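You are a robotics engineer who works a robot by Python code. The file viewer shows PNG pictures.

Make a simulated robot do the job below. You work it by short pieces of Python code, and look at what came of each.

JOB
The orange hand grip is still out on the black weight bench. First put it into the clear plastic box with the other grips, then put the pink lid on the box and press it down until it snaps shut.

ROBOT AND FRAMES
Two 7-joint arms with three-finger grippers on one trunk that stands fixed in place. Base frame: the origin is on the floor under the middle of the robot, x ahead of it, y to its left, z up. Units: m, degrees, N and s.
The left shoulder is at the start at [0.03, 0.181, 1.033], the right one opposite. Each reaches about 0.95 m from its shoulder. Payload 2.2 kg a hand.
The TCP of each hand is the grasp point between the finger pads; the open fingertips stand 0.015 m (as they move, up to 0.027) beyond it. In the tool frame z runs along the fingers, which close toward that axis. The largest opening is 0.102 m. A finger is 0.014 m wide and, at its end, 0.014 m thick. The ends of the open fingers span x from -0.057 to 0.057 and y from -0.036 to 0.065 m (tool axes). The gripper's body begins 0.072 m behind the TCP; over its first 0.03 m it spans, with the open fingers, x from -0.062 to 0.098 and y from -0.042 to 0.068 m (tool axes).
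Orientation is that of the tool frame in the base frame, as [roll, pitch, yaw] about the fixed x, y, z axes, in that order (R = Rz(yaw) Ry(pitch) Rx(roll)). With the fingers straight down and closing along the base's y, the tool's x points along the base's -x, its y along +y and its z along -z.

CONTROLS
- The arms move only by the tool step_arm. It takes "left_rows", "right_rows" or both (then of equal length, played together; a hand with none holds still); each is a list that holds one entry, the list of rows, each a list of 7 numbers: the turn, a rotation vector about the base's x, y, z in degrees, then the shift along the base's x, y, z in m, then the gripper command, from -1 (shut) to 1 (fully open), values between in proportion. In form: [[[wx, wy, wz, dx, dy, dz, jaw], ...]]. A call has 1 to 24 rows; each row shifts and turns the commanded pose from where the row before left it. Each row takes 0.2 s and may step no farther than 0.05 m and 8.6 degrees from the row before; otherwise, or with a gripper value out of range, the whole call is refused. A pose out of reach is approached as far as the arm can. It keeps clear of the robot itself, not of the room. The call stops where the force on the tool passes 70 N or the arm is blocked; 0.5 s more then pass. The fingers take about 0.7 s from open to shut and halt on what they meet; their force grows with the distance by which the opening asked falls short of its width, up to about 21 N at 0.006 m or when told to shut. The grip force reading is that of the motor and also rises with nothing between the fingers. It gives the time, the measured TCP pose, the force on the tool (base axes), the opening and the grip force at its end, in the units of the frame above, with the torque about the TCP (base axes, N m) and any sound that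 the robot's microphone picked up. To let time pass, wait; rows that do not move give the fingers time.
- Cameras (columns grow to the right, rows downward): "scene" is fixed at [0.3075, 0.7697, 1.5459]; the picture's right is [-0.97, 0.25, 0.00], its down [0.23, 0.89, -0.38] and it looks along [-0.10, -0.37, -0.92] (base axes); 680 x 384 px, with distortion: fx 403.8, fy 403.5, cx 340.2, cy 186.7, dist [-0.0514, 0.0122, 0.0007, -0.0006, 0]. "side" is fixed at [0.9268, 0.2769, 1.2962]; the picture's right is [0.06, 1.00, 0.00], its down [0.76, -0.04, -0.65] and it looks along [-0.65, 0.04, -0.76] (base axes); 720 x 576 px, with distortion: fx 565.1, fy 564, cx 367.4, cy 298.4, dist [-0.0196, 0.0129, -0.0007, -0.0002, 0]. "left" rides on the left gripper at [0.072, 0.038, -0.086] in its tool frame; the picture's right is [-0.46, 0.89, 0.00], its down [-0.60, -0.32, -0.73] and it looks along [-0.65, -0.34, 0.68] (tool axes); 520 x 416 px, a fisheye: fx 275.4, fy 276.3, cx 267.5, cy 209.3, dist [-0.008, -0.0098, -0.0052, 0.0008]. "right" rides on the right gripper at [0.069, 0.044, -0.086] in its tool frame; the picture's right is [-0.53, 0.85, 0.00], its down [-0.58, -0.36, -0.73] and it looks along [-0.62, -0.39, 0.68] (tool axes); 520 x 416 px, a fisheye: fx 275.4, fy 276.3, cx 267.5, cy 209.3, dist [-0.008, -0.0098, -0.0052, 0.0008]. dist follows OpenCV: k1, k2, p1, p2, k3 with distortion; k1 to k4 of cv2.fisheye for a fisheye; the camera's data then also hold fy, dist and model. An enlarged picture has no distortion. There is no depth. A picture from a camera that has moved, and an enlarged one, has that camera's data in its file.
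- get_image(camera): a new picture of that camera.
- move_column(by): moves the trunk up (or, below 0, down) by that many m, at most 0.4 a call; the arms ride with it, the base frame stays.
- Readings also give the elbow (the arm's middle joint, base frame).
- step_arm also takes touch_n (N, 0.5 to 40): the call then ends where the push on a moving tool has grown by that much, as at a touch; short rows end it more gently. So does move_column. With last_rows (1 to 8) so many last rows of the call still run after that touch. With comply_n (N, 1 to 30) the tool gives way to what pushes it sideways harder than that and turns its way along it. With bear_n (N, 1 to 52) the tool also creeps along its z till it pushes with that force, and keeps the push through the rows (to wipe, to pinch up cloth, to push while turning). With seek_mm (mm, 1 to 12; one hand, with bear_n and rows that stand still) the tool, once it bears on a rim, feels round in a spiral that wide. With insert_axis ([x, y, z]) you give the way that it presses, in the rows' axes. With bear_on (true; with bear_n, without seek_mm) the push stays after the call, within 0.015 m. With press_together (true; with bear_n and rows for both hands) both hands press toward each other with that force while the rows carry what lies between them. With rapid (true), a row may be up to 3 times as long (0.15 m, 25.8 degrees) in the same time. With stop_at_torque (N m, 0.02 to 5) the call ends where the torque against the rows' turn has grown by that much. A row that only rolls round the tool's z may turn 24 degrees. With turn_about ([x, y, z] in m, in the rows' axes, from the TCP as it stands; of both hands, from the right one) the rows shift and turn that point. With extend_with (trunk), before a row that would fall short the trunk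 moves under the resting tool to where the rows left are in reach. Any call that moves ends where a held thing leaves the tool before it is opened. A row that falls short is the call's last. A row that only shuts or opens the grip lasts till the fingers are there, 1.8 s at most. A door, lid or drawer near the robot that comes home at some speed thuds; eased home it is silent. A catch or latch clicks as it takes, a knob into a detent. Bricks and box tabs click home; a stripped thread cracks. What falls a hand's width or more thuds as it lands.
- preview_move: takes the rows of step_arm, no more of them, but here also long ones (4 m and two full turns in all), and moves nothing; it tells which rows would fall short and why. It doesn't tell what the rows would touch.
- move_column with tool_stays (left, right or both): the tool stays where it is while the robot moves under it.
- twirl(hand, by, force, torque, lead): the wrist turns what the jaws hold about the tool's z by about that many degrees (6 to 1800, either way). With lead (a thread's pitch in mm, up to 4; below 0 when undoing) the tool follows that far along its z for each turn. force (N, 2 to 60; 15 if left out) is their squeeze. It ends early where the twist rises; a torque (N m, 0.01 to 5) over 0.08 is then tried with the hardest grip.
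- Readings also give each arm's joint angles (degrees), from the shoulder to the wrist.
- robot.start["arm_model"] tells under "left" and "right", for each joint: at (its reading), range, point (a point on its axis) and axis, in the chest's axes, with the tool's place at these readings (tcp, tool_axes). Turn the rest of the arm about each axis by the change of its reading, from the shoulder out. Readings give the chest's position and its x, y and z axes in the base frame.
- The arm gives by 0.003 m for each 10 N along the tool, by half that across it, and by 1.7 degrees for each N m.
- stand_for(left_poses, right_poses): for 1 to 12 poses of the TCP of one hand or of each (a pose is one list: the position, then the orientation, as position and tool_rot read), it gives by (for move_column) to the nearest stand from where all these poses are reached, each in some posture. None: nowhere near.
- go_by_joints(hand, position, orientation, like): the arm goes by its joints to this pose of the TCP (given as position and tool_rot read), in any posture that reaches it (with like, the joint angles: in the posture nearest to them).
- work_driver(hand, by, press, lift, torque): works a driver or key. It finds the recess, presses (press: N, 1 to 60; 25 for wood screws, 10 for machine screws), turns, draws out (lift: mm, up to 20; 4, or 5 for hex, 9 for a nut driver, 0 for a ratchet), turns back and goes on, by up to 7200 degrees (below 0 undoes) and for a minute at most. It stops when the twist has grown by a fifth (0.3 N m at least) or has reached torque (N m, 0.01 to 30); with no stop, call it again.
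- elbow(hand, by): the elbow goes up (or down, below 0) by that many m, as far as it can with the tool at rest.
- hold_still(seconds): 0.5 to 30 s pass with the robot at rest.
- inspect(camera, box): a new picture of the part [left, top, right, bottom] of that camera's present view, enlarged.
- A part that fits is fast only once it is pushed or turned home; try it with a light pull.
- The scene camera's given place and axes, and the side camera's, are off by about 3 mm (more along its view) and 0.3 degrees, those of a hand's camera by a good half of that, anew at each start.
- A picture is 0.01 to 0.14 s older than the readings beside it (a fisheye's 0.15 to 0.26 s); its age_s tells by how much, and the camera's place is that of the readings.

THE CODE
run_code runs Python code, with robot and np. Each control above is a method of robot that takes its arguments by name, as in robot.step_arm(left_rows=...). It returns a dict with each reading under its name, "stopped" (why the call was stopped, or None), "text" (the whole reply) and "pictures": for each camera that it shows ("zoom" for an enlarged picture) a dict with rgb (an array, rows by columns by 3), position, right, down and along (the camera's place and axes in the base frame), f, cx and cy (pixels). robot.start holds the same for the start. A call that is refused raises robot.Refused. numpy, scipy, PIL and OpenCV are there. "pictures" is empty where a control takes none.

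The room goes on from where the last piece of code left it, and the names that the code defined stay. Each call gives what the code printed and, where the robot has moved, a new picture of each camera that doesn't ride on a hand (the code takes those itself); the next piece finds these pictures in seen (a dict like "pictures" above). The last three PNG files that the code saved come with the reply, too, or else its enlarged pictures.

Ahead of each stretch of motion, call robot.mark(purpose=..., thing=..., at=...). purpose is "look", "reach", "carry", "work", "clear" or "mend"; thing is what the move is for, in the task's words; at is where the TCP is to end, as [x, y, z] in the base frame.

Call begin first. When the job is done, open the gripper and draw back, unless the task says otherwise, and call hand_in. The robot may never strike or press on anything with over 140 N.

Request:
begin()

```text
The code runs in /workdir/runs/start0.
clock: 0.0
left_position: [0.0392, 0.6096, 0.8103]
left_tool_rot: [-179.9, -0.1, -180.0]
left_force: [0.1, -0.3, 0.8]
left_torque: [-0.02, -0.02, -0.05]
left_opening: 0.1
left_gripper_force: 0.1
left_joint angles: [88.8, 6.3, 11.2, 113.8, -0.7, 28.6, -88.3]
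left_elbow: [0.034, 0.4075, 1.3234]
right_position: [0.4912, 0.051, 0.8366]
right_tool_rot: [180.0, 0.0, 180.0]
right_force: [0.2, -0.6, 0.3]
right_torque: [0.02, -0.02, 0.03]
right_opening: 0.0994
right_gripper_force: 0.0
right_joint angles: [-26.3, 36.0, 21.8, 88.2, -25.2, 46.0, 45.8]
right_elbow: [0.2872, -0.1335, 1.2837]
trunk travel left (down, up): [-0.117, 0.423]
chest position: [0.002, 0.0026, 1.0313]
chest axes: [[1.0, 0.0, -0.0019], [0.0, 1.0, -0.0021], [0.0019, 0.0021, 1.0]]
at 0 s; pictures: scene, side
```

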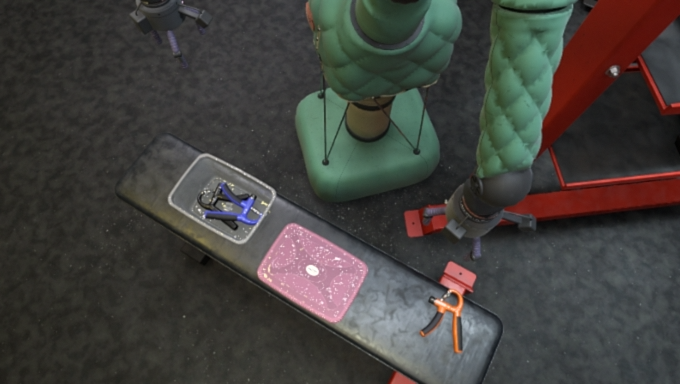

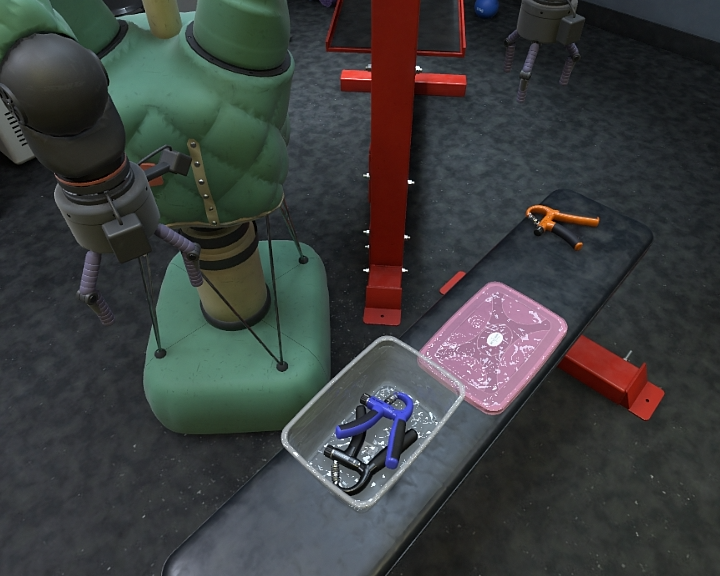

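```python
import numpy as np, cv2
from PIL import Image
st=robot.start
print(st.keys())
for k,v in st['pictures'].items(): print(k,{a:b for a,b in v.items() if a!='rgb'})
print(st['arm_model'])
Z={}
def zoom(cam,box,name):
    r=robot.inspect(camera=cam,box=box)
    p=r['pictures']['zoom']; Z[name]=p
    Image.fromarray(p['rgb']).save(name+'.png')
    print(name,p['rgb'].shape,{a:b for a,b in p.items() if a!='rgb'})
    return p
zoom('side',[500,170,620,266],'s_grip')
zoom('side',[400,265,590,425],'s_lid')
zoom('side',[260,320,490,520],'s_box')
```

```text
dict_keys(['stopped', 'text', 'clock', 'left_position', 'left_tool_rot', 'left_force', 'left_torque', 'left_opening', 'left_gripper_force', 'left_joint angles', 'left_elbow', 'right_position', 'right_tool_rot', 'right_force', 'right_torque', 'right_opening', 'right_gripper_force', 'right_joint angles', 'right_elbow', 'trunk travel left (down, up)', 'chest position', 'chest axes', 'pictures', 'arm_model'])
scene {'position': array([0.3075, 0.7697, 1.5459]), 'right': array([-0.9672,  0.254 ,  0.    ]), 'down': array([ 0.2349,  0.8944, -0.3807]), 'along': array([-0.0967, -0.3682, -0.9247]), 'f': 403.8, 'cx': 340.2, 'cy': 186.7, 'fy': 403.5, 'dist': array([-0.0514,  0.0122,  0.0007, -0.0006,  0.    ]), 'model': 'radial', 'age_s': 0.104}
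right {'position': array([0.4226, 0.0949, 0.922 ]), 'right': array([ 0.5335,  0.8458, -0.    ]), 'down': array([ 0.578 , -0.3645,  0.73  ]), 'along': array([ 0.6174, -0.3896, -0.6834]), 'f': 275.4, 'cx': 267.5, 'cy': 209.3, 'fy': 276.3, 'dist': array([-0.008 , -0.0098, -0.0052,  0.0008]), 'model': 'fisheye', 'age_s': 0.198}
left {'position': array([-0.0324,  0.6468,  0.8952]), 'right': array([ 4.642e-01,  8.857e-01, -7.000e-04]), 'down': array([ 0.6052, -0.3166,  0.7304]), 'along': array([ 0.6467, -0.3396, -0.683 ]), 'f': 275.4, 'cx': 267.5, 'cy': 209.3, 'fy': 276.3, 'dist': array([-0.008 , -0.0098, -0.0052,  0.0008]), 'model': 'fisheye', 'age_s': 0.174}
side {'position': array([0.9268, 0.2769, 1.2962]), 'right': array([0.0574, 0.9983, 0.    ]), 'down': array([ 0.761 , -0.0438, -0.6473]), 'along': array([-0.6462,  0.0372, -0.7623]), 'f': 565.1, 'cx': 367.4, 'cy': 298.4, 'fy': 564.0, 'dist': array([-0.0196,  0.0129, -0.0007, -0.0002,  0.    ]), 'model': 'radial', 'age_s': 0.105}
{'left': {'at': [88.84, 6.3, 11.23, 113.78, -0.74, 28.56, -88.26], 'range': [[-129.0, 129.0], [-84.0, 118.0], [-26.0, 95.0], [2.0, 147.0], [-164.0, 164.0], [-115.0, 115.0], [-172.0, 172.0]], 'point': [[0.0283, 0.122, -0.1557], [0.028, 0.1791, 0.0018], [0.0281, 0.2619, 0.1697], [0.0298, 0.4059, 0.2951], [0.0321, 0.4924, 0.2165], [0.0361, 0.6054, 0.0104], [0.0363, 0.6056, -0.0596]], 'axis': [[-0.0018, 0.341, 0.9401], [-0.9998, 0.019, -0.0088], [-0.9998, 0.019, -0.0088], [-0.9998, 0.019, -0.0088], [-0.0168, -0.4808, 0.8767], [-0.9996, 0.0303, -0.0026], [-0.0027, -0.0032, 1.0]], 'slides': [False, False, False, False, False, False, False], 'tcp': [0.0367, 0.6061, -0.2181], 'tool_axes': [[-1.0, -0.0001, -0.0027], [-0.0001, 1.0, 0.0032], [0.0027, 0.0032, -1.0]]}, 'right': {'at': [-26.28, 36.04, 21.76, 88.21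, -25.22, 45.96, 45.82], 'range': [[-129.0, 129.0], [-84.0, 118.0], [-26.0, 95.0], [2.0, 147.0], [-164.0, 164.0], [-115.0, 115.0], [-172.0, 172.0]], 'point': [[0.0283, -0.1256, -0.1562], [0.028, -0.1834, 0.001], [0.1265, -0.1898, 0.1601], [0.2866, -0.1389, 0.2511], [0.3703, -0.0758, 0.1994], [0.4884, 0.046, 0.0367], [0.4886, 0.0462, -0.0333]], 'axis': [[0.0018, 0.3449, -0.9387], [-0.4433, 0.8417, 0.3084], [-0.4433, 0.8417, 0.3084], [-0.4433, 0.8417, 0.3084], [0.5025, 0.5182, -0.6921], [-0.7174, 0.6967, 0.0008], [0.0024, 0.0037, -1.0]], 'slides': [False, False, False, False, False, False, False], 'tcp': [0.489, 0.0468, -0.1918], 'tool_axes': [[-1.0, -0.0003, -0.0024], [-0.0003, 1.0, 0.0037], [0.0024, 0.0037, -1.0]]}}
s_grip (579, 720, 3) {'position': array([0.9268, 0.2769, 1.2962]), 'right': array([0.0574, 0.9983, 0.    ]), 'down': array([ 0.761 , -0.0438, -0.6473]), 'along': array([-0.6462,  0.0372, -0.7623]), 'f': 3364.6, 'cx': -790.4, 'cy': 770.1, 'age_s': 0.105}
s_lid (579, 720, 3) {'position': array([0.9268, 0.2769, 1.2962]), 'right': array([0.0574, 0.9983, 0.    ]), 'down': array([ 0.761 , -0.0438, -0.6473]), 'along': array([-0.6462,  0.0372, -0.7623]), 'f': 2031.3, 'cx': -100.4, 'cy': 120.3, 'age_s': 0.105}
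s_box (579, 720, 3) {'position': array([0.9268, 0.2769, 1.2962]), 'right': array([0.0574, 0.9983, 0.    ]), 'down': array([ 0.761 , -0.0438, -0.6473]), 'along': array([-0.6462,  0.0372, -0.7623]), 'f': 1623.4, 'cx': 337.9, 'cy': -62.1, 'age_s': 0.105}
at 0 s; pictures: s_grip.png, s_lid.png, s_box.png
```

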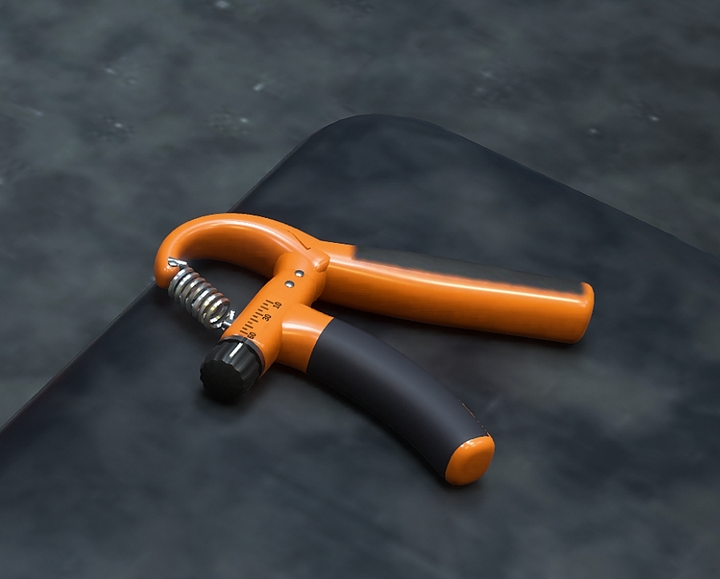

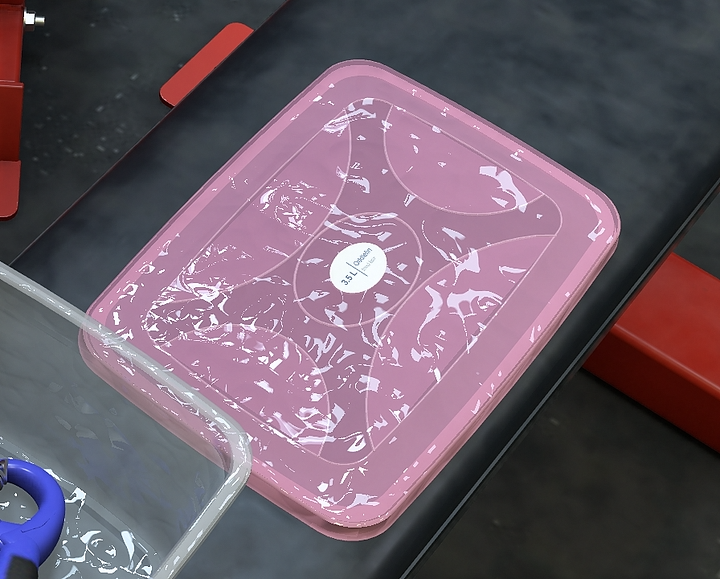

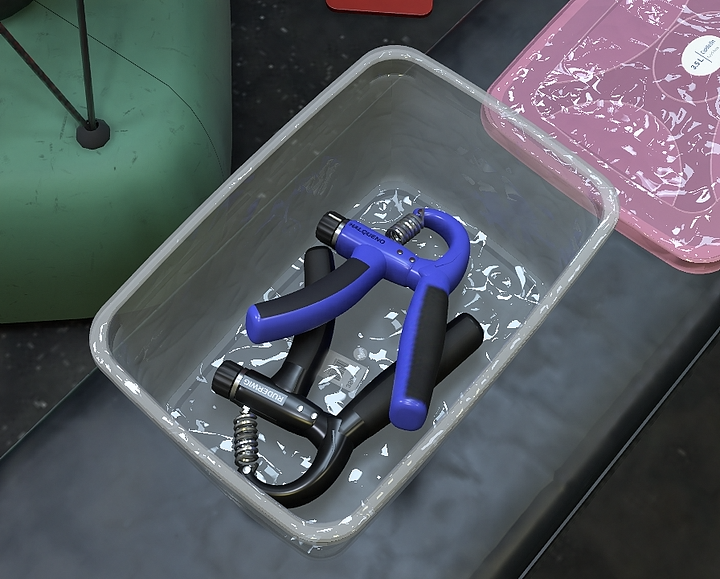

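```python
zoom('scene',[385,275,515,360],'c_grip')
zoom('scene',[230,210,400,330],'c_lid')
zoom('scene',[145,140,305,255],'c_box')
```

```text
c_grip (385, 680, 3) {'position': array([0.3075, 0.7697, 1.5459]), 'right': array([-0.9672,  0.254 ,  0.    ]), 'down': array([ 0.2349,  0.8944, -0.3807]), 'along': array([-0.0967, -0.3682, -0.9247]), 'f': 1767.9, 'cx': -148.3, 'cy': -388.1, 'age_s': 0.104}
c_lid (385, 680, 3) {'position': array([0.3075, 0.7697, 1.5459]), 'right': array([-0.9672,  0.254 ,  0.    ]), 'down': array([ 0.2349,  0.8944, -0.3807]), 'along': array([-0.0967, -0.3682, -0.9247]), 'f': 1281.1, 'cx': 420.7, 'cy': -74.1, 'age_s': 0.104}
c_box (385, 680, 3) {'position': array([0.3075, 0.7697, 1.5459]), 'right': array([-0.9672,  0.254 ,  0.    ]), 'down': array([ 0.2349,  0.8944, -0.3807]), 'along': array([-0.0967, -0.3682, -0.9247]), 'f': 1334.1, 'cx': 724.4, 'cy': 156.3, 'age_s': 0.104}
at 0 s; pictures: c_grip.png, c_lid.png, c_box.png
```

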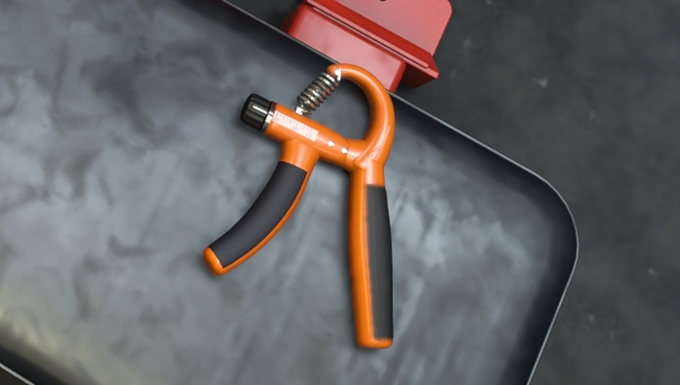

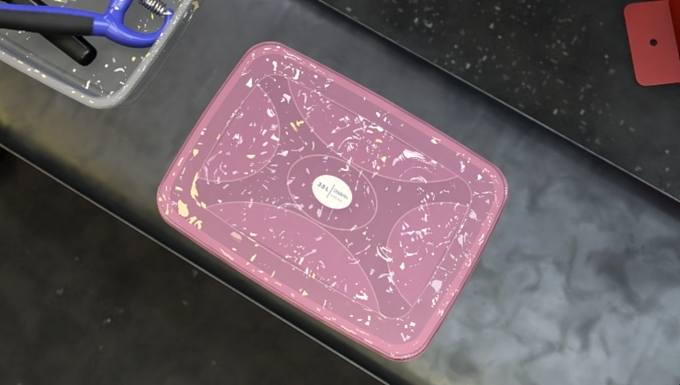

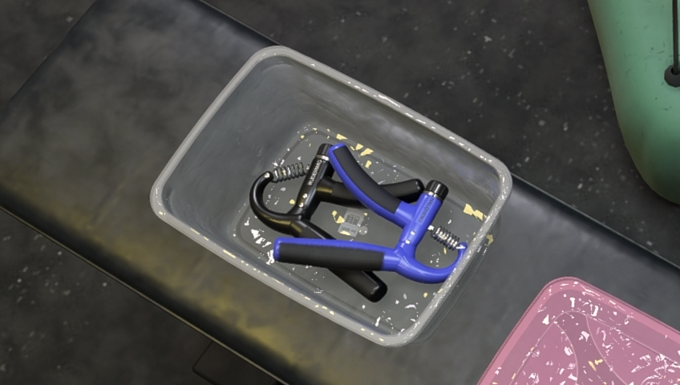

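```python
def ray(p,uv):
    u,v=uv
    if 'dist' in p and p.get('model')=='fisheye':
        K=np.array([[p['f'],0,p['cx']],[0,p['fy'],p['cy']],[0,0,1]])
        x,y=cv2.fisheye.undistortPoints(np.array([[[u,v]]],float),K,np.array(p['dist'],float))[0,0]
    elif 'dist' in p:
        K=np.array([[p['f'],0,p['cx']],[0,p['fy'],p['cy']],[0,0,1]])
        x,y=cv2.undistortPoints(np.array([[[u,v]]],float),K,np.array(p['dist'],float))[0,0]
    else:
        x=(u-p['cx'])/p['f']; y=(v-p['cy'])/p.get('fy',p['f'])
    d=x*np.array(p['right'])+y*np.array(p['down'])+np.array(p['along'])
    return np.array(p['position'],float),d/np.linalg.norm(d)
def tri(*obs):
    A=np.zeros((3,3));b=np.zeros(3);rs=[ray(p,uv) for p,uv in obs]
    for o,d in rs:
        M=np.eye(3)-np.outer(d,d);A+=M;b+=M@o
    X=np.linalg.solve(A,b)
    return X,[np.linalg.norm(np.cross(X-o,d)) for o,d in rs]
def onz(p,uv,z):
    o,d=ray(p,uv);return o+d*(z-o[2])/d[2]
def proj(p,X):
    X=np.atleast_2d(X)-np.array(p['position'])
    C=np.stack([X@np.array(p['right']),X@np.array(p['down']),X@np.array(p['along'])],1)
    K=np.array([[p['f'],0,p['cx']],[0,p.get('fy',p['f']),p['cy']],[0,0,1]])
    if 'dist' in p and p.get('model')=='fisheye':
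        return cv2.fisheye.projectPoints(C[None],np.zeros(3),np.zeros(3),K,np.array(p['dist'],float))[0][0]
    if 'dist' in p:
        return cv2.projectPoints(C,np.zeros(3),np.zeros(3),K,np.array(p['dist'],float))[0][:,0]
    return (C@K.T)[:,:2]/C[:,2:]
np.set_printoptions(precision=4,suppress=True)
for n,a,b in [('rivet1',(299,273),(344,150)),('rivet2',(289,284),(331,143.5)),('spring top',(176,264),(337,74)),('short end',(470,461),(213,262)),('long end',(585,312),(374,343)),('knob',(222,375),(247,109))]:
    print(n,*tri((Z['s_grip'],a),(Z['c_grip'],b)))
print('lid label',*tri((Z['s_lid'],(358,267.5)),(Z['c_lid'],(332,192))))
for n,a,b in [('blue short end',(256,324),(335,150)),('blue long end',(407,415),(277,250)),('blue knob',(328,227),(437,187)),('blue spring top',(419,212),(462,247)),('black knob',(224,378),(327,149)),('black springtop',(246,470),(272,176)),('black long end',(470,326),(378,292)),('label floor',(348,372),(352,222)),('black rivet',(301,408),(304,196))]:
    print(n,*tri((Z['s_box'],a),(Z['c_box'],b)))
for k in ['left','right']:
    Image.fromarray(st['pictures'][k]['rgb']).save(k+'.png')
```

```text
rivet1 [-0.0025  0.7409  0.457 ] [np.float64(0.0029699960089967082), np.float64(0.00296999600899668)]
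rivet2 [0.0036 0.7354 0.4572] [np.float64(0.0030170762229251055), np.float64(0.0030170762229251246)]
spring top [-0.0154  0.6983  0.4524] [np.float64(0.0028087979043473973), np.float64(0.0028087979043472213)]
short end [0.0912 0.7801 0.4484] [np.float64(0.00321879419558572), np.float64(0.0032187941955855006)]
long end [0.0169 0.8453 0.45  ] [np.float64(0.002657611790663121), np.float64(0.0026576117906630527)]
knob [0.0426 0.7029 0.4487] [np.float64(0.003801222075182538), np.float64(0.003801222075182653)]
lid label [0.3265 0.5494 0.4531] [np.float64(0.0030439328319887427), np.float64(0.003043932831988594)]
blue short end [0.5173 0.2578 0.492 ] [np.float64(0.002012645584407107), np.float64(0.0020126455844070358)]
blue long end [0.5755 0.3356 0.4952] [np.float64(0.003146358261156209), np.float64(0.003146358261156177)]
blue knob [0.4424 0.3007 0.4621] [np.float64(0.0020207603219200825), np.float64(0.002020760321920064)]
blue spring top [0.4316 0.3564 0.4542] [np.float64(0.0032190854693985135), np.float64(0.0032190854693985057)]
black knob [0.5309 0.2384 0.4573] [np.float64(0.0018906590212767183), np.float64(0.0018906590212766751)]
black springtop [0.5822 0.2496 0.4533] [np.float64(0.0021999629816824573), np.float64(0.002199962981682544)]
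black long end [0.5076 0.3784 0.4555] [np.float64(0.0032712274803816097), np.float64(0.0032712274803816887)]
label floor [0.5234 0.3066 0.4418] [np.float64(0.0009065832950960098), np.float64(0.0009065832950961712)]
black rivet [0.5546 0.2805 0.4651] [np.float64(0.0025216192966392775), np.float64(0.0025216192966393907)]
at 0 s; pictures: left.png, right.png
```

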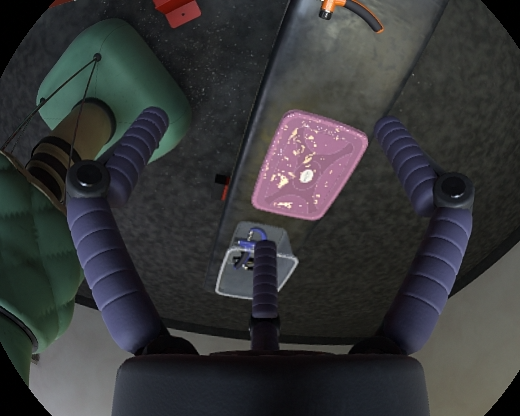

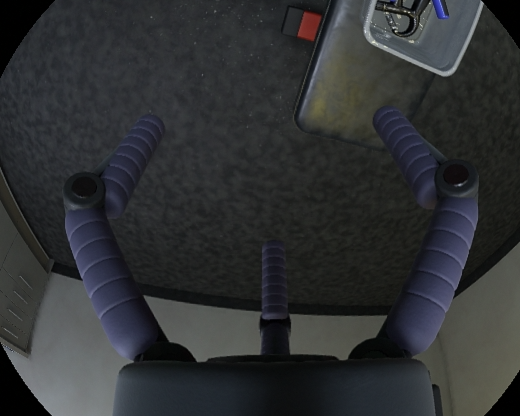

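```python
zoom('side',[440,340,560,436],'s_lid_near')
zoom('side',[465,270,585,366],'s_lid_far')
zoom('left',[230,95,390,230],'l_lid')
```

```text
s_lid_near (579, 720, 3) {'position': array([0.9268, 0.2769, 1.2962]), 'right': array([0.0574, 0.9983, 0.    ]), 'down': array([ 0.761 , -0.0438, -0.6473]), 'along': array([-0.6462,  0.0372, -0.7623]), 'f': 3371.7, 'cx': -433.3, 'cy': -248.2, 'age_s': 0.105}
s_lid_far (579, 720, 3) {'position': array([0.9268, 0.2769, 1.2962]), 'right': array([0.0574, 0.9983, 0.    ]), 'down': array([ 0.761 , -0.0438, -0.6473]), 'along': array([-0.6462,  0.0372, -0.7623]), 'f': 3371.7, 'cx': -582.7, 'cy': 171.3, 'age_s': 0.105}
l_lid (520, 520, 3) {'position': array([-0.0324,  0.6468,  0.8952]), 'right': array([ 0.4642,  0.8857, -0.0007]), 'down': array([ 0.6052, -0.3166,  0.7304]), 'along': array([ 0.6467, -0.3396, -0.683 ]), 'f': 790.5, 'cx': 115.1, 'cy': 416.1, 'age_s': 0.174}
at 0 s; pictures: s_lid_near.png, s_lid_far.png, l_lid.png
```

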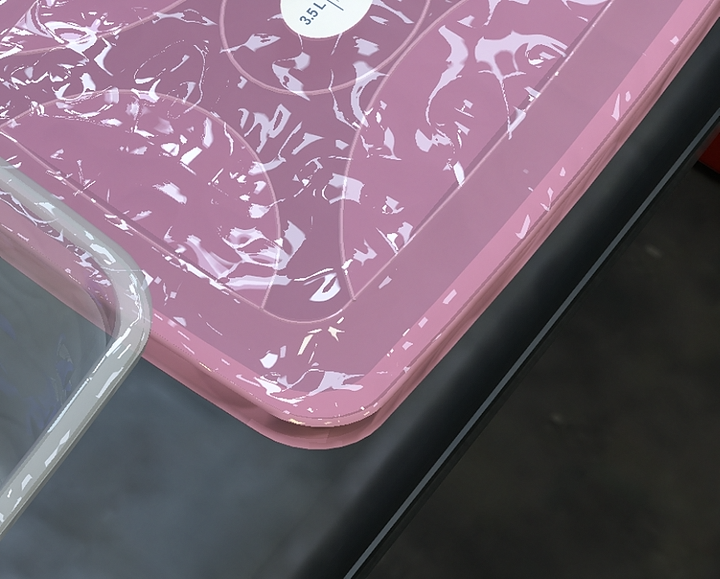

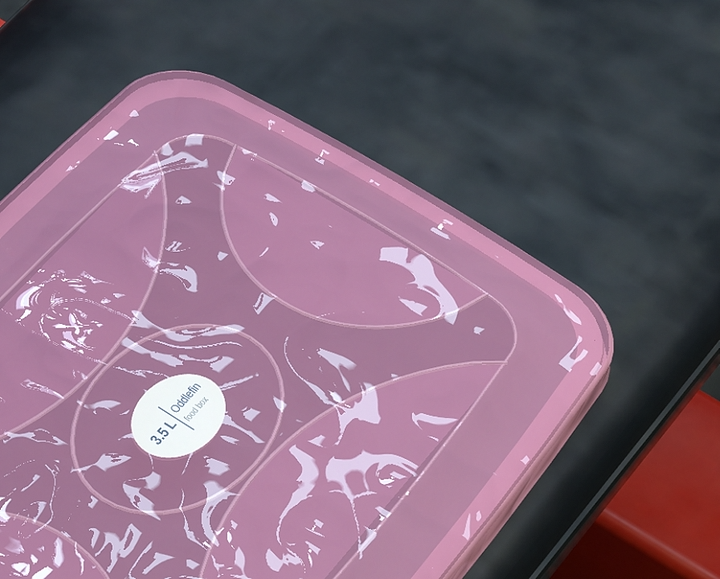

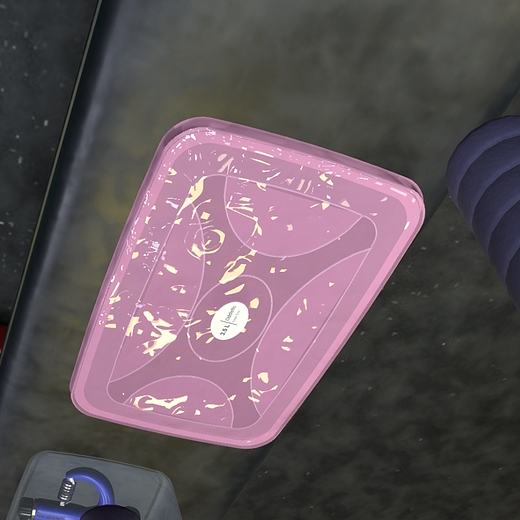

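```python
zoom('side',[270,420,390,516],'s_box_near')
zoom('right',[350,0,490,110],'r_box')
def ortho(p,z,x0,x1,y0,y1,s=0.001):
    xs=np.arange(x1,x0,-s);ys=np.arange(y1,y0,-s)
    X,Y=np.meshgrid(xs,ys,indexing='ij')
    P=np.stack([X.ravel(),Y.ravel(),np.full(X.size,z)],1)
    uv=proj(p,P).reshape(len(xs),len(ys),2).astype(np.float32)
    return cv2.remap(p['rgb'],uv[...,0],uv[...,1],cv2.INTER_CUBIC)
o=ortho(st['pictures']['side'],0.44,-0.3,0.8,0.0,1.0).copy()
for x in np.arange(-0.3,0.81,0.1):
    r=int(round((0.8-x)/0.001));cv2.line(o,(0,r),(999,r),(255,255,0),1);cv2.putText(o,'x%.1f'%x,(2,r-2),0,0.4,(255,255,0))
for y in np.arange(0,1.01,0.1):
    c=int(round((1-y)/0.001));cv2.line(o,(c,0),(c,1099),(255,255,0),1);cv2.putText(o,'y%.1f'%y,(c+2,12),0,0.4,(255,255,0))
Image.fromarray(o).save('ortho.png')
```

```text
s_box_near (579, 720, 3) {'position': array([0.9268, 0.2769, 1.2962]), 'right': array([0.0574, 0.9983, 0.    ]), 'down': array([ 0.761 , -0.0438, -0.6473]), 'along': array([-0.6462,  0.0372, -0.7623]), 'f': 3374.4, 'cx': 583.9, 'cy': -728.7, 'age_s': 0.105}
r_box (520, 520, 3) {'position': array([0.4226, 0.0949, 0.922 ]), 'right': array([ 0.5335,  0.8458, -0.    ]), 'down': array([ 0.578 , -0.3645,  0.73  ]), 'along': array([ 0.6174, -0.3896, -0.6834]), 'f': 285.6, 'cx': -92.8, 'cy': 612.4, 'age_s': 0.198}
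at 0 s; pictures: s_box_near.png, r_box.png, ortho.png
```

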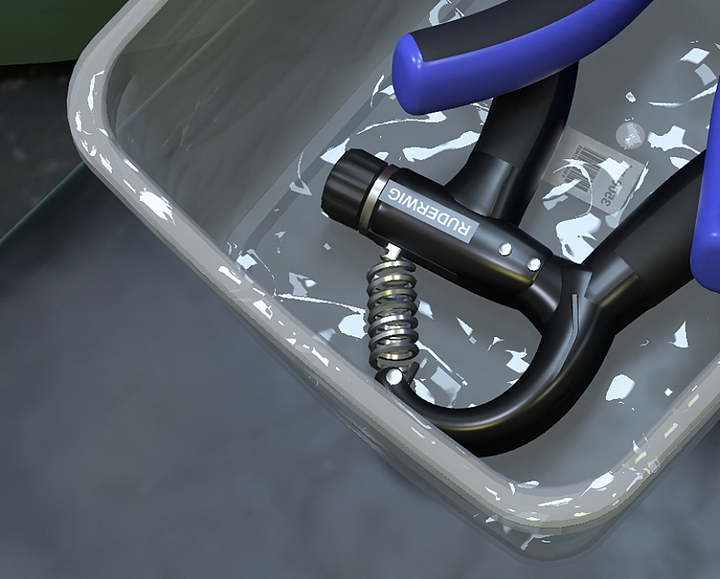

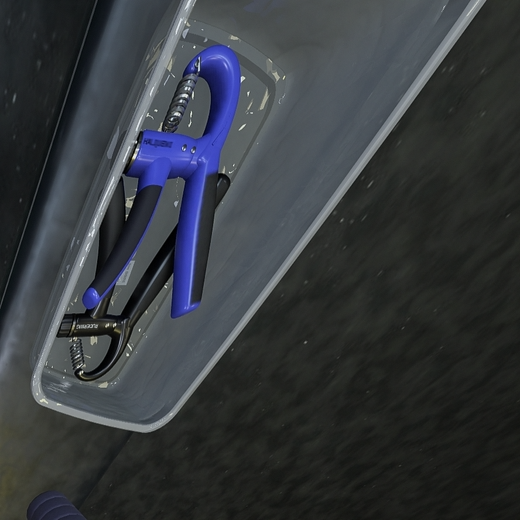

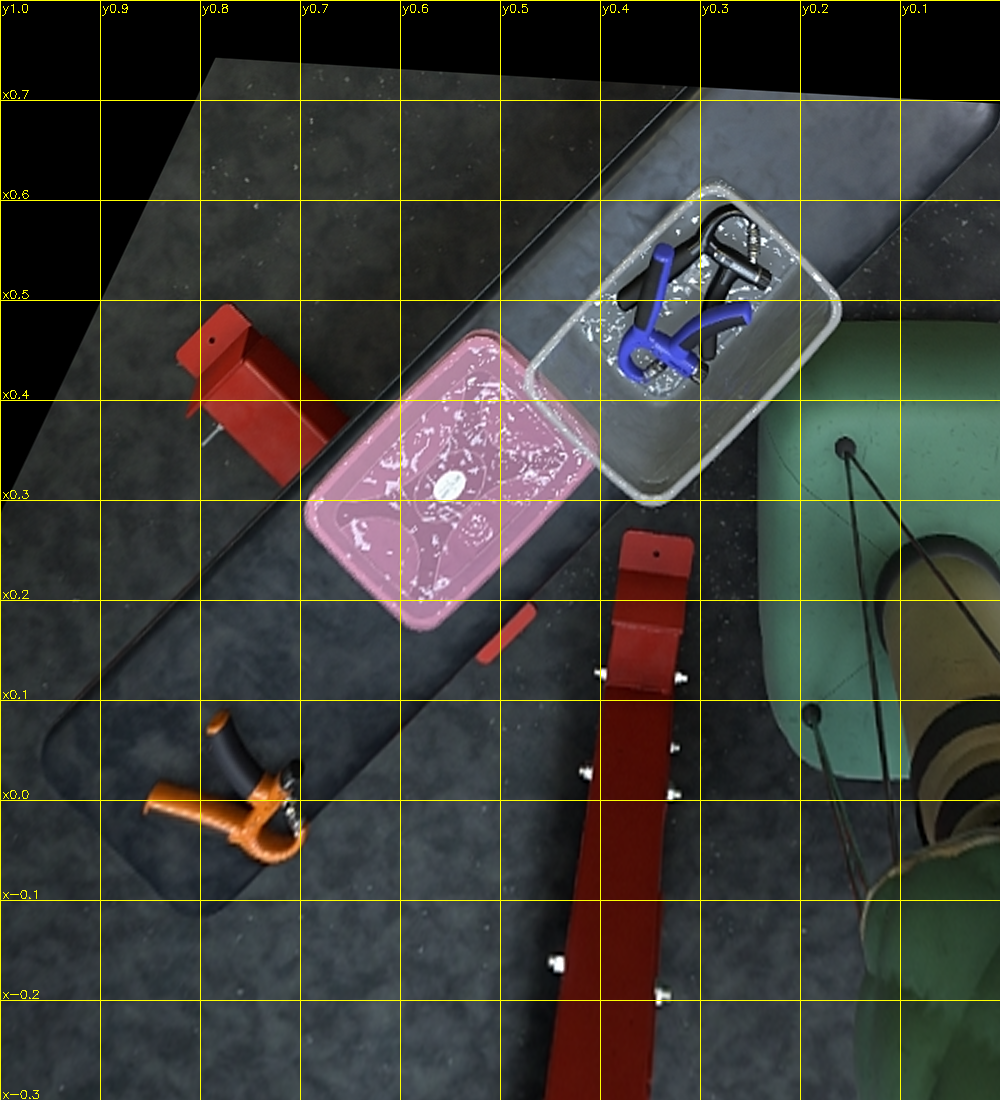

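```python
from scipy.optimize import least_squares
from scipy.spatial.transform import Rotation as Ro
def sd_rr(P,cx,cy,th,a,b,r):
    c,s=np.cos(th),np.sin(th)
    u=(P[:,0]-cx)*c+(P[:,1]-cy)*s; v=-(P[:,0]-cx)*s+(P[:,1]-cy)*c
    q=np.stack([abs(u)-a+r,abs(v)-b+r],1)
    return np.linalg.norm(np.maximum(q,0),axis=1)+np.minimum(q.max(1),0)-r
def rr_pts(cx,cy,th,a,b,r,z,n=12):
    pts=[]
    for k,(sx,sy) in enumerate([(1,1),(-1,1),(-1,-1),(1,-1)]):
        for t in np.linspace(0,np.pi/2,n)+k*np.pi/2:
            pts.append([sx*(a-r)+r*np.cos(t),sy*(b-r)+r*np.sin(t)])
    pts=np.array(pts);c,s=np.cos(th),np.sin(th)
    return np.stack([cx+pts[:,0]*c-pts[:,1]*s,cy+pts[:,0]*s+pts[:,1]*c,np.full(len(pts),z)],1)
def draw(p,curves,name,sc=1.5):
    im=cv2.resize(p['rgb'],None,fx=sc,fy=sc,interpolation=cv2.INTER_CUBIC)
    cols=[(0,255,0),(255,255,0),(0,255,255),(255,0,0),(255,0,255)]
    for i,C in enumerate(curves):
        C=np.atleast_2d(C)
        if len(C)>1:
            C=np.concatenate([np.linspace(C[j],C[(j+1)%len(C)],10) for j in range(len(C))])
        uv=(proj(p,C)+0.5)*sc-0.5
        if len(C)==1: cv2.circle(im,tuple(np.round(uv[0]).astype(int)),3,cols[i%5],-1)
        else: cv2.polylines(im,[np.round(uv*16).astype(np.int32)],True,cols[i%5],1,cv2.LINE_AA,4)
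    Image.fromarray(im).save(name+'.png')
sb=[(91,332),(100,305),(232,174),(362,57),(392,45),(420,52),(487,94),(608,178),(619,205),(611,234),(352,530),(315,543),(283,533),(97,366)]
cb=[(151,198),(155,180),(244,60),(270,46),(290,49),(500,161),(512,182),(507,200),(418,335),(392,346),(372,341),(160,218)]
def res(x):
    return np.concatenate([sd_rr(np.array([onz(Z[k],uv,x[6]) for uv in L]),*x[:6]) for k,L in [('s_box',sb),('c_box',cb)]])
f=least_squares(res,[0.52,0.31,-0.8,0.12,0.087,0.02,0.55]);box0=f.x;print(box0,np.degrees(box0[2]),f.fun)
draw(Z['s_box'],[rr_pts(*box0)],'a');draw(Z['c_box'],[rr_pts(*box0)],'b');draw(Z['r_box'],[rr_pts(*box0)],'c')
S=st['pictures']['side'];C=st['pictures']['scene']
print('rack foot',onz(S,(382,316),0.005),onz(C,(412,216),0.005))
print('bolt',tri((S,(418,68)),(C,(613,71))))
print('rack edges', [onz(C,uv,0.08) for uv in [(535,193),(680,178)]])
print('label3',tri((Z['s_lid'],(358,267.5)),(Z['c_lid'],(332,192)),(Z['l_lid'],(229,321))))
```

```text
[ 0.5143  0.315  -0.7632  0.13    0.0888  0.0346  0.5434] -43.72827523869531 [ 0.0012  0.0022  0.0031  0.0005  0.0021 -0.0008 -0.0012 -0.0012 -0.002
 -0.0033 -0.004  -0.0006  0.0003  0.0004  0.0015 -0.      0.0006 -0.001
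 -0.0043 -0.0034  0.     -0.0004  0.0026  0.0039  0.002   0.0018]
rack foot [-0.0979  0.3786  0.005 ] [-0.1002  0.3525  0.005 ]
bolt (array([-0.3973,  0.4132,  0.7214]), [np.float64(0.11797318378173503), np.float64(0.11797318378173488)])
rack edges [array([-0.5832,  0.4072,  0.08  ]), array([-1.2036,  0.5017,  0.08  ])]
label3 (array([0.3286, 0.549 , 0.4581]), [np.float64(0.0034806968707599213), np.float64(0.003926481895614588), np.float64(0.0018535039410296885)])
at 0 s; pictures: a.png, b.png, c.png
```

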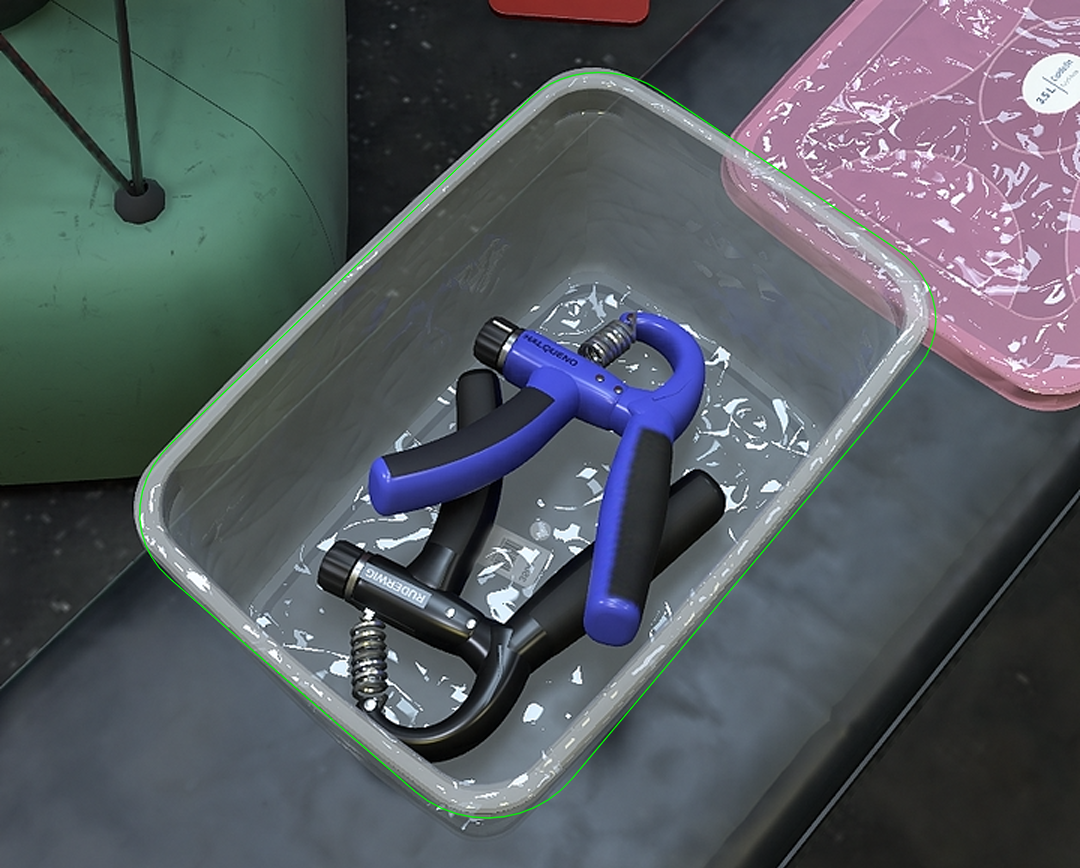

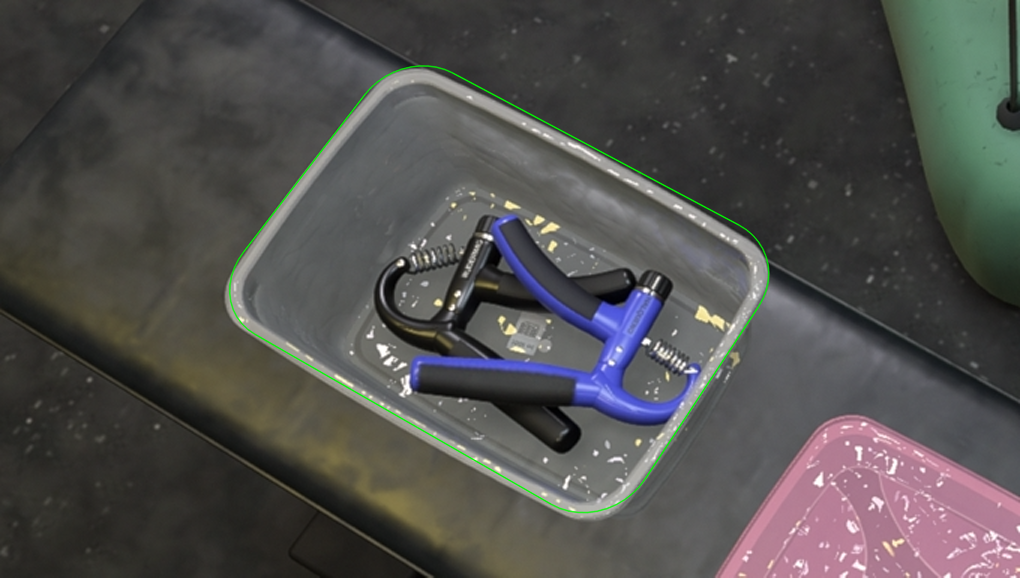

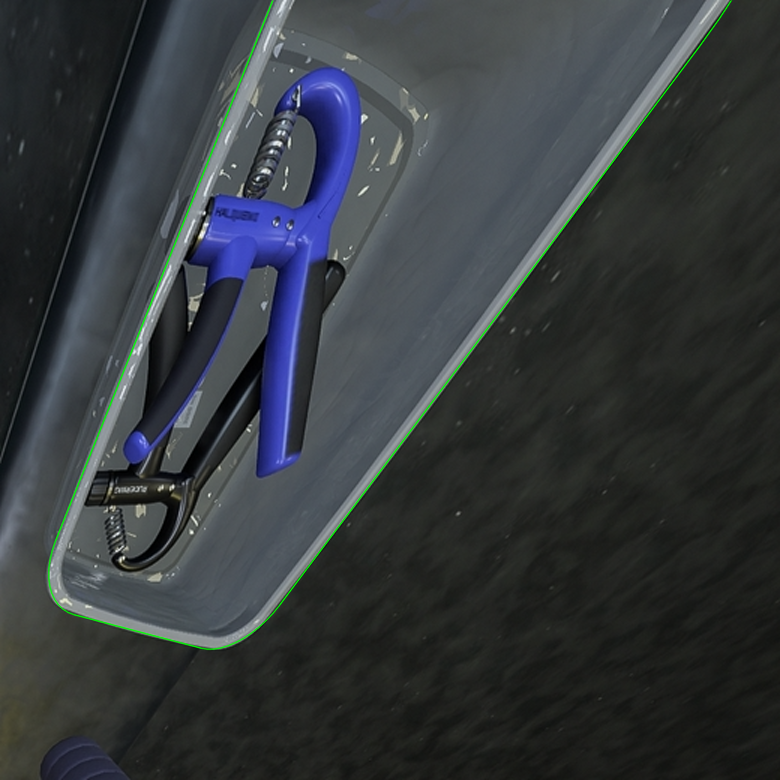

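```python
def Rdown(psi):
    # fingers down; lone finger (+y tool) at azimuth psi (deg)
    p=np.radians(psi);y=np.array([np.cos(p),np.sin(p),0]);z=np.array([0,0,-1.]);return np.stack([np.cross(y,z),y,z],1)
def tilt(R,az,t):
    # lean so that fingers point toward azimuth az by t deg
    a=np.radians(az);ax=np.cross([0,0,-1.],[np.cos(a),np.sin(a),0]);return Ro.from_rotvec(ax*np.radians(t)).as_matrix()@R
def rpy(R): return Ro.from_matrix(R).as_euler('xyz',degrees=True)
def Rm(e): return Ro.from_euler('xyz',e,degrees=True).as_matrix()
def pose(p,R): return [float(v) for v in list(p)+list(rpy(R))]
for name,p in [('near',(0.265,0.483,0.465)),('near-out',(0.245,0.463,0.465)),('short',(0.43,0.45,0.465)),('corner',(0.35,0.39,0.465)),('box near',(0.44,0.235,0.56)),('box c',(0.515,0.315,0.57))]:
    for t in [0,15,30,45,60]:
        r=robot.stand_for(right_poses=[pose(p,tilt(Rdown(45),65,t))])
        print(name,t,r['text'][:200].replace('\n',' | '))
for name,p in [('grip',(0.01,0.75,0.46)),('far',(0.40,0.63,0.465)),('box far',(0.59,0.39,0.56)),('box c',(0.515,0.315,0.52))]:
    for t in [0,15]:
        r=robot.stand_for(left_poses=[pose(p,tilt(Rdown(45),50,t))])
        print('L',name,t,r['text'][:200].replace('\n',' | '))
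```

```text
near 0 by: None
near 15 by: None
near 30 by: -0.1
near 45 by: -0.1
near 60 by: None
near-out 0 by: None
near-out 15 by: -0.1
near-out 30 by: -0.1
near-out 45 by: -0.1
near-out 60 by: None
short 0 by: None
short 15 by: None
short 30 by: -0.1
short 45 by: -0.1
short 60 by: -0.1
corner 0 by: None
corner 15 by: -0.1
corner 30 by: -0.1
corner 45 by: -0.1
corner 60 by: -0.1
box near 0 by: -0.1
box near 15 by: 0.0
box near 30 by: 0.0
box near 45 by: 0.0
box near 60 by: 0.0
box c 0 by: None
box c 15 by: -0.1
box c 30 by: -0.1
box c 45 by: -0.1
box c 60 by: -0.1
L grip 0 by: -0.1
L grip 15 by: -0.1
L far 0 by: -0.1
L far 15 by: -0.1
L box far 0 by: -0.1
L box far 15 by: -0.1
L box c 0 by: 0.0
L box c 15 by: 0.0
at 0 s; pictures: scene, side
```

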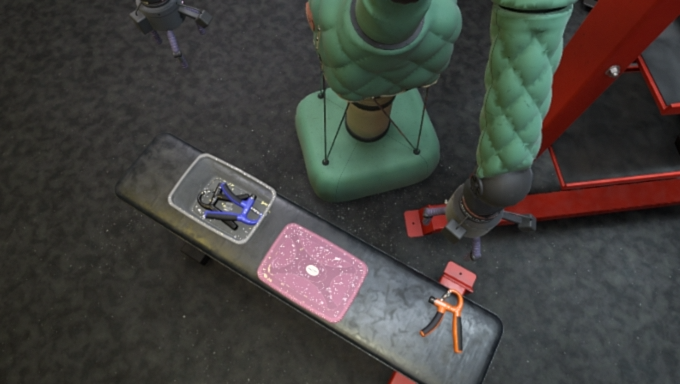

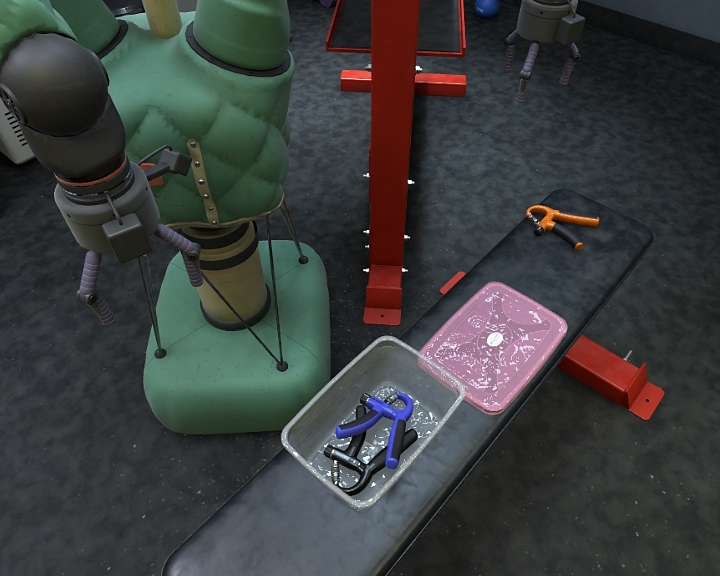

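```python
zoom('left',[305,0,395,60],'l_grip')
zoom('left',[205,210,310,310],'l_box')
zoom('side',[40,150,240,335],'s_rhand')
```

```text
l_grip (520, 520, 3) {'position': array([-0.0324,  0.6468,  0.8952]), 'right': array([ 0.4642,  0.8857, -0.0007]), 'down': array([ 0.6052, -0.3166,  0.7304]), 'along': array([ 0.6467, -0.3396, -0.683 ]), 'f': 1027.3, 'cx': -157.5, 'cy': 1125.6, 'age_s': 0.174}
l_box (520, 520, 3) {'position': array([-0.0324,  0.6468,  0.8952]), 'right': array([ 0.4642,  0.8857, -0.0007]), 'down': array([ 0.6052, -0.3166,  0.7304]), 'along': array([ 0.6467, -0.3396, -0.683 ]), 'f': 1281.7, 'cx': 310.6, 'cy': 8.8, 'age_s': 0.174}
s_rhand (579, 720, 3) {'position': array([0.9268, 0.2769, 1.2962]), 'right': array([0.0574, 0.9983, 0.    ]), 'down': array([ 0.761 , -0.0438, -0.6473]), 'along': array([-0.6462,  0.0372, -0.7623]), 'f': 1754.7, 'cx': 1068.9, 'cy': 463.6, 'age_s': 0.105}
at 0 s; pictures: l_grip.png, l_box.png, s_rhand.png
```

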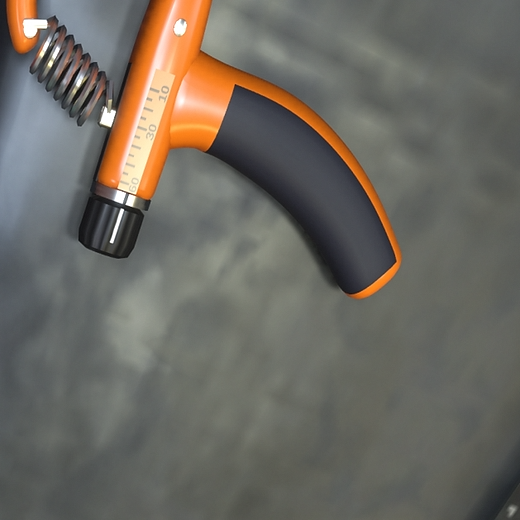

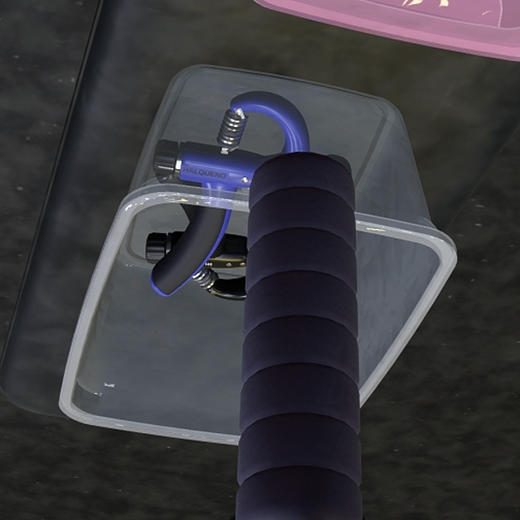

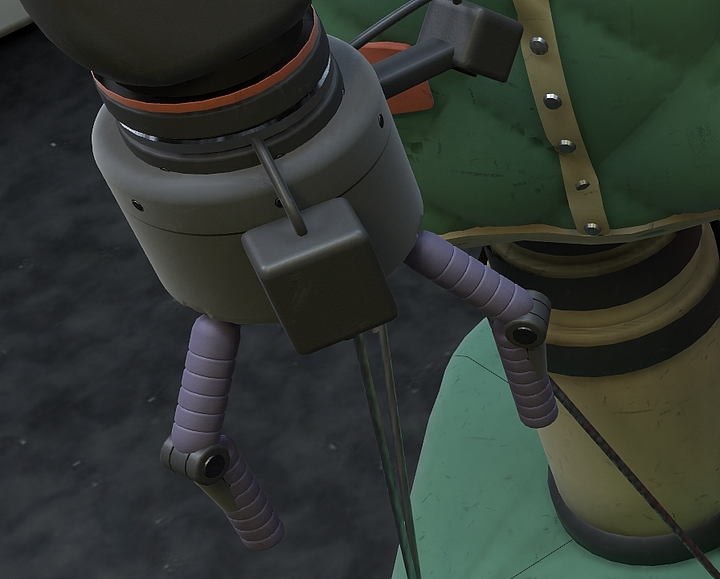

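```python
zoom('side',[480,0,620,112],'s_lhand')
zoom('scene',[405,170,555,270],'c_lhand')
zoom('scene',[115,0,235,75],'c_rhand')
```

```text
s_lhand (579, 720, 3) {'position': array([0.9268, 0.2769, 1.2962]), 'right': array([0.0574, 0.9983, 0.    ]), 'down': array([ 0.761 , -0.0438, -0.6473]), 'along': array([-0.6462,  0.0372, -0.7623]), 'f': 2880.0, 'cx': -575.5, 'cy': 1532.0, 'age_s': 0.105}
c_lhand (385, 680, 3) {'position': array([0.3075, 0.7697, 1.5459]), 'right': array([-0.9672,  0.254 ,  0.    ]), 'down': array([ 0.2349,  0.8944, -0.3807]), 'along': array([-0.0967, -0.3682, -0.9247]), 'f': 1528.4, 'cx': -196.4, 'cy': 64.5, 'age_s': 0.104}
c_rhand (385, 680, 3) {'position': array([0.3075, 0.7697, 1.5459]), 'right': array([-0.9672,  0.254 ,  0.    ]), 'down': array([ 0.2349,  0.8944, -0.3807]), 'along': array([-0.0967, -0.3682, -0.9247]), 'f': 1964.1, 'cx': 1158.7, 'cy': 932.7, 'age_s': 0.104}
at 0 s; pictures: s_lhand.png, c_lhand.png, c_rhand.png
```

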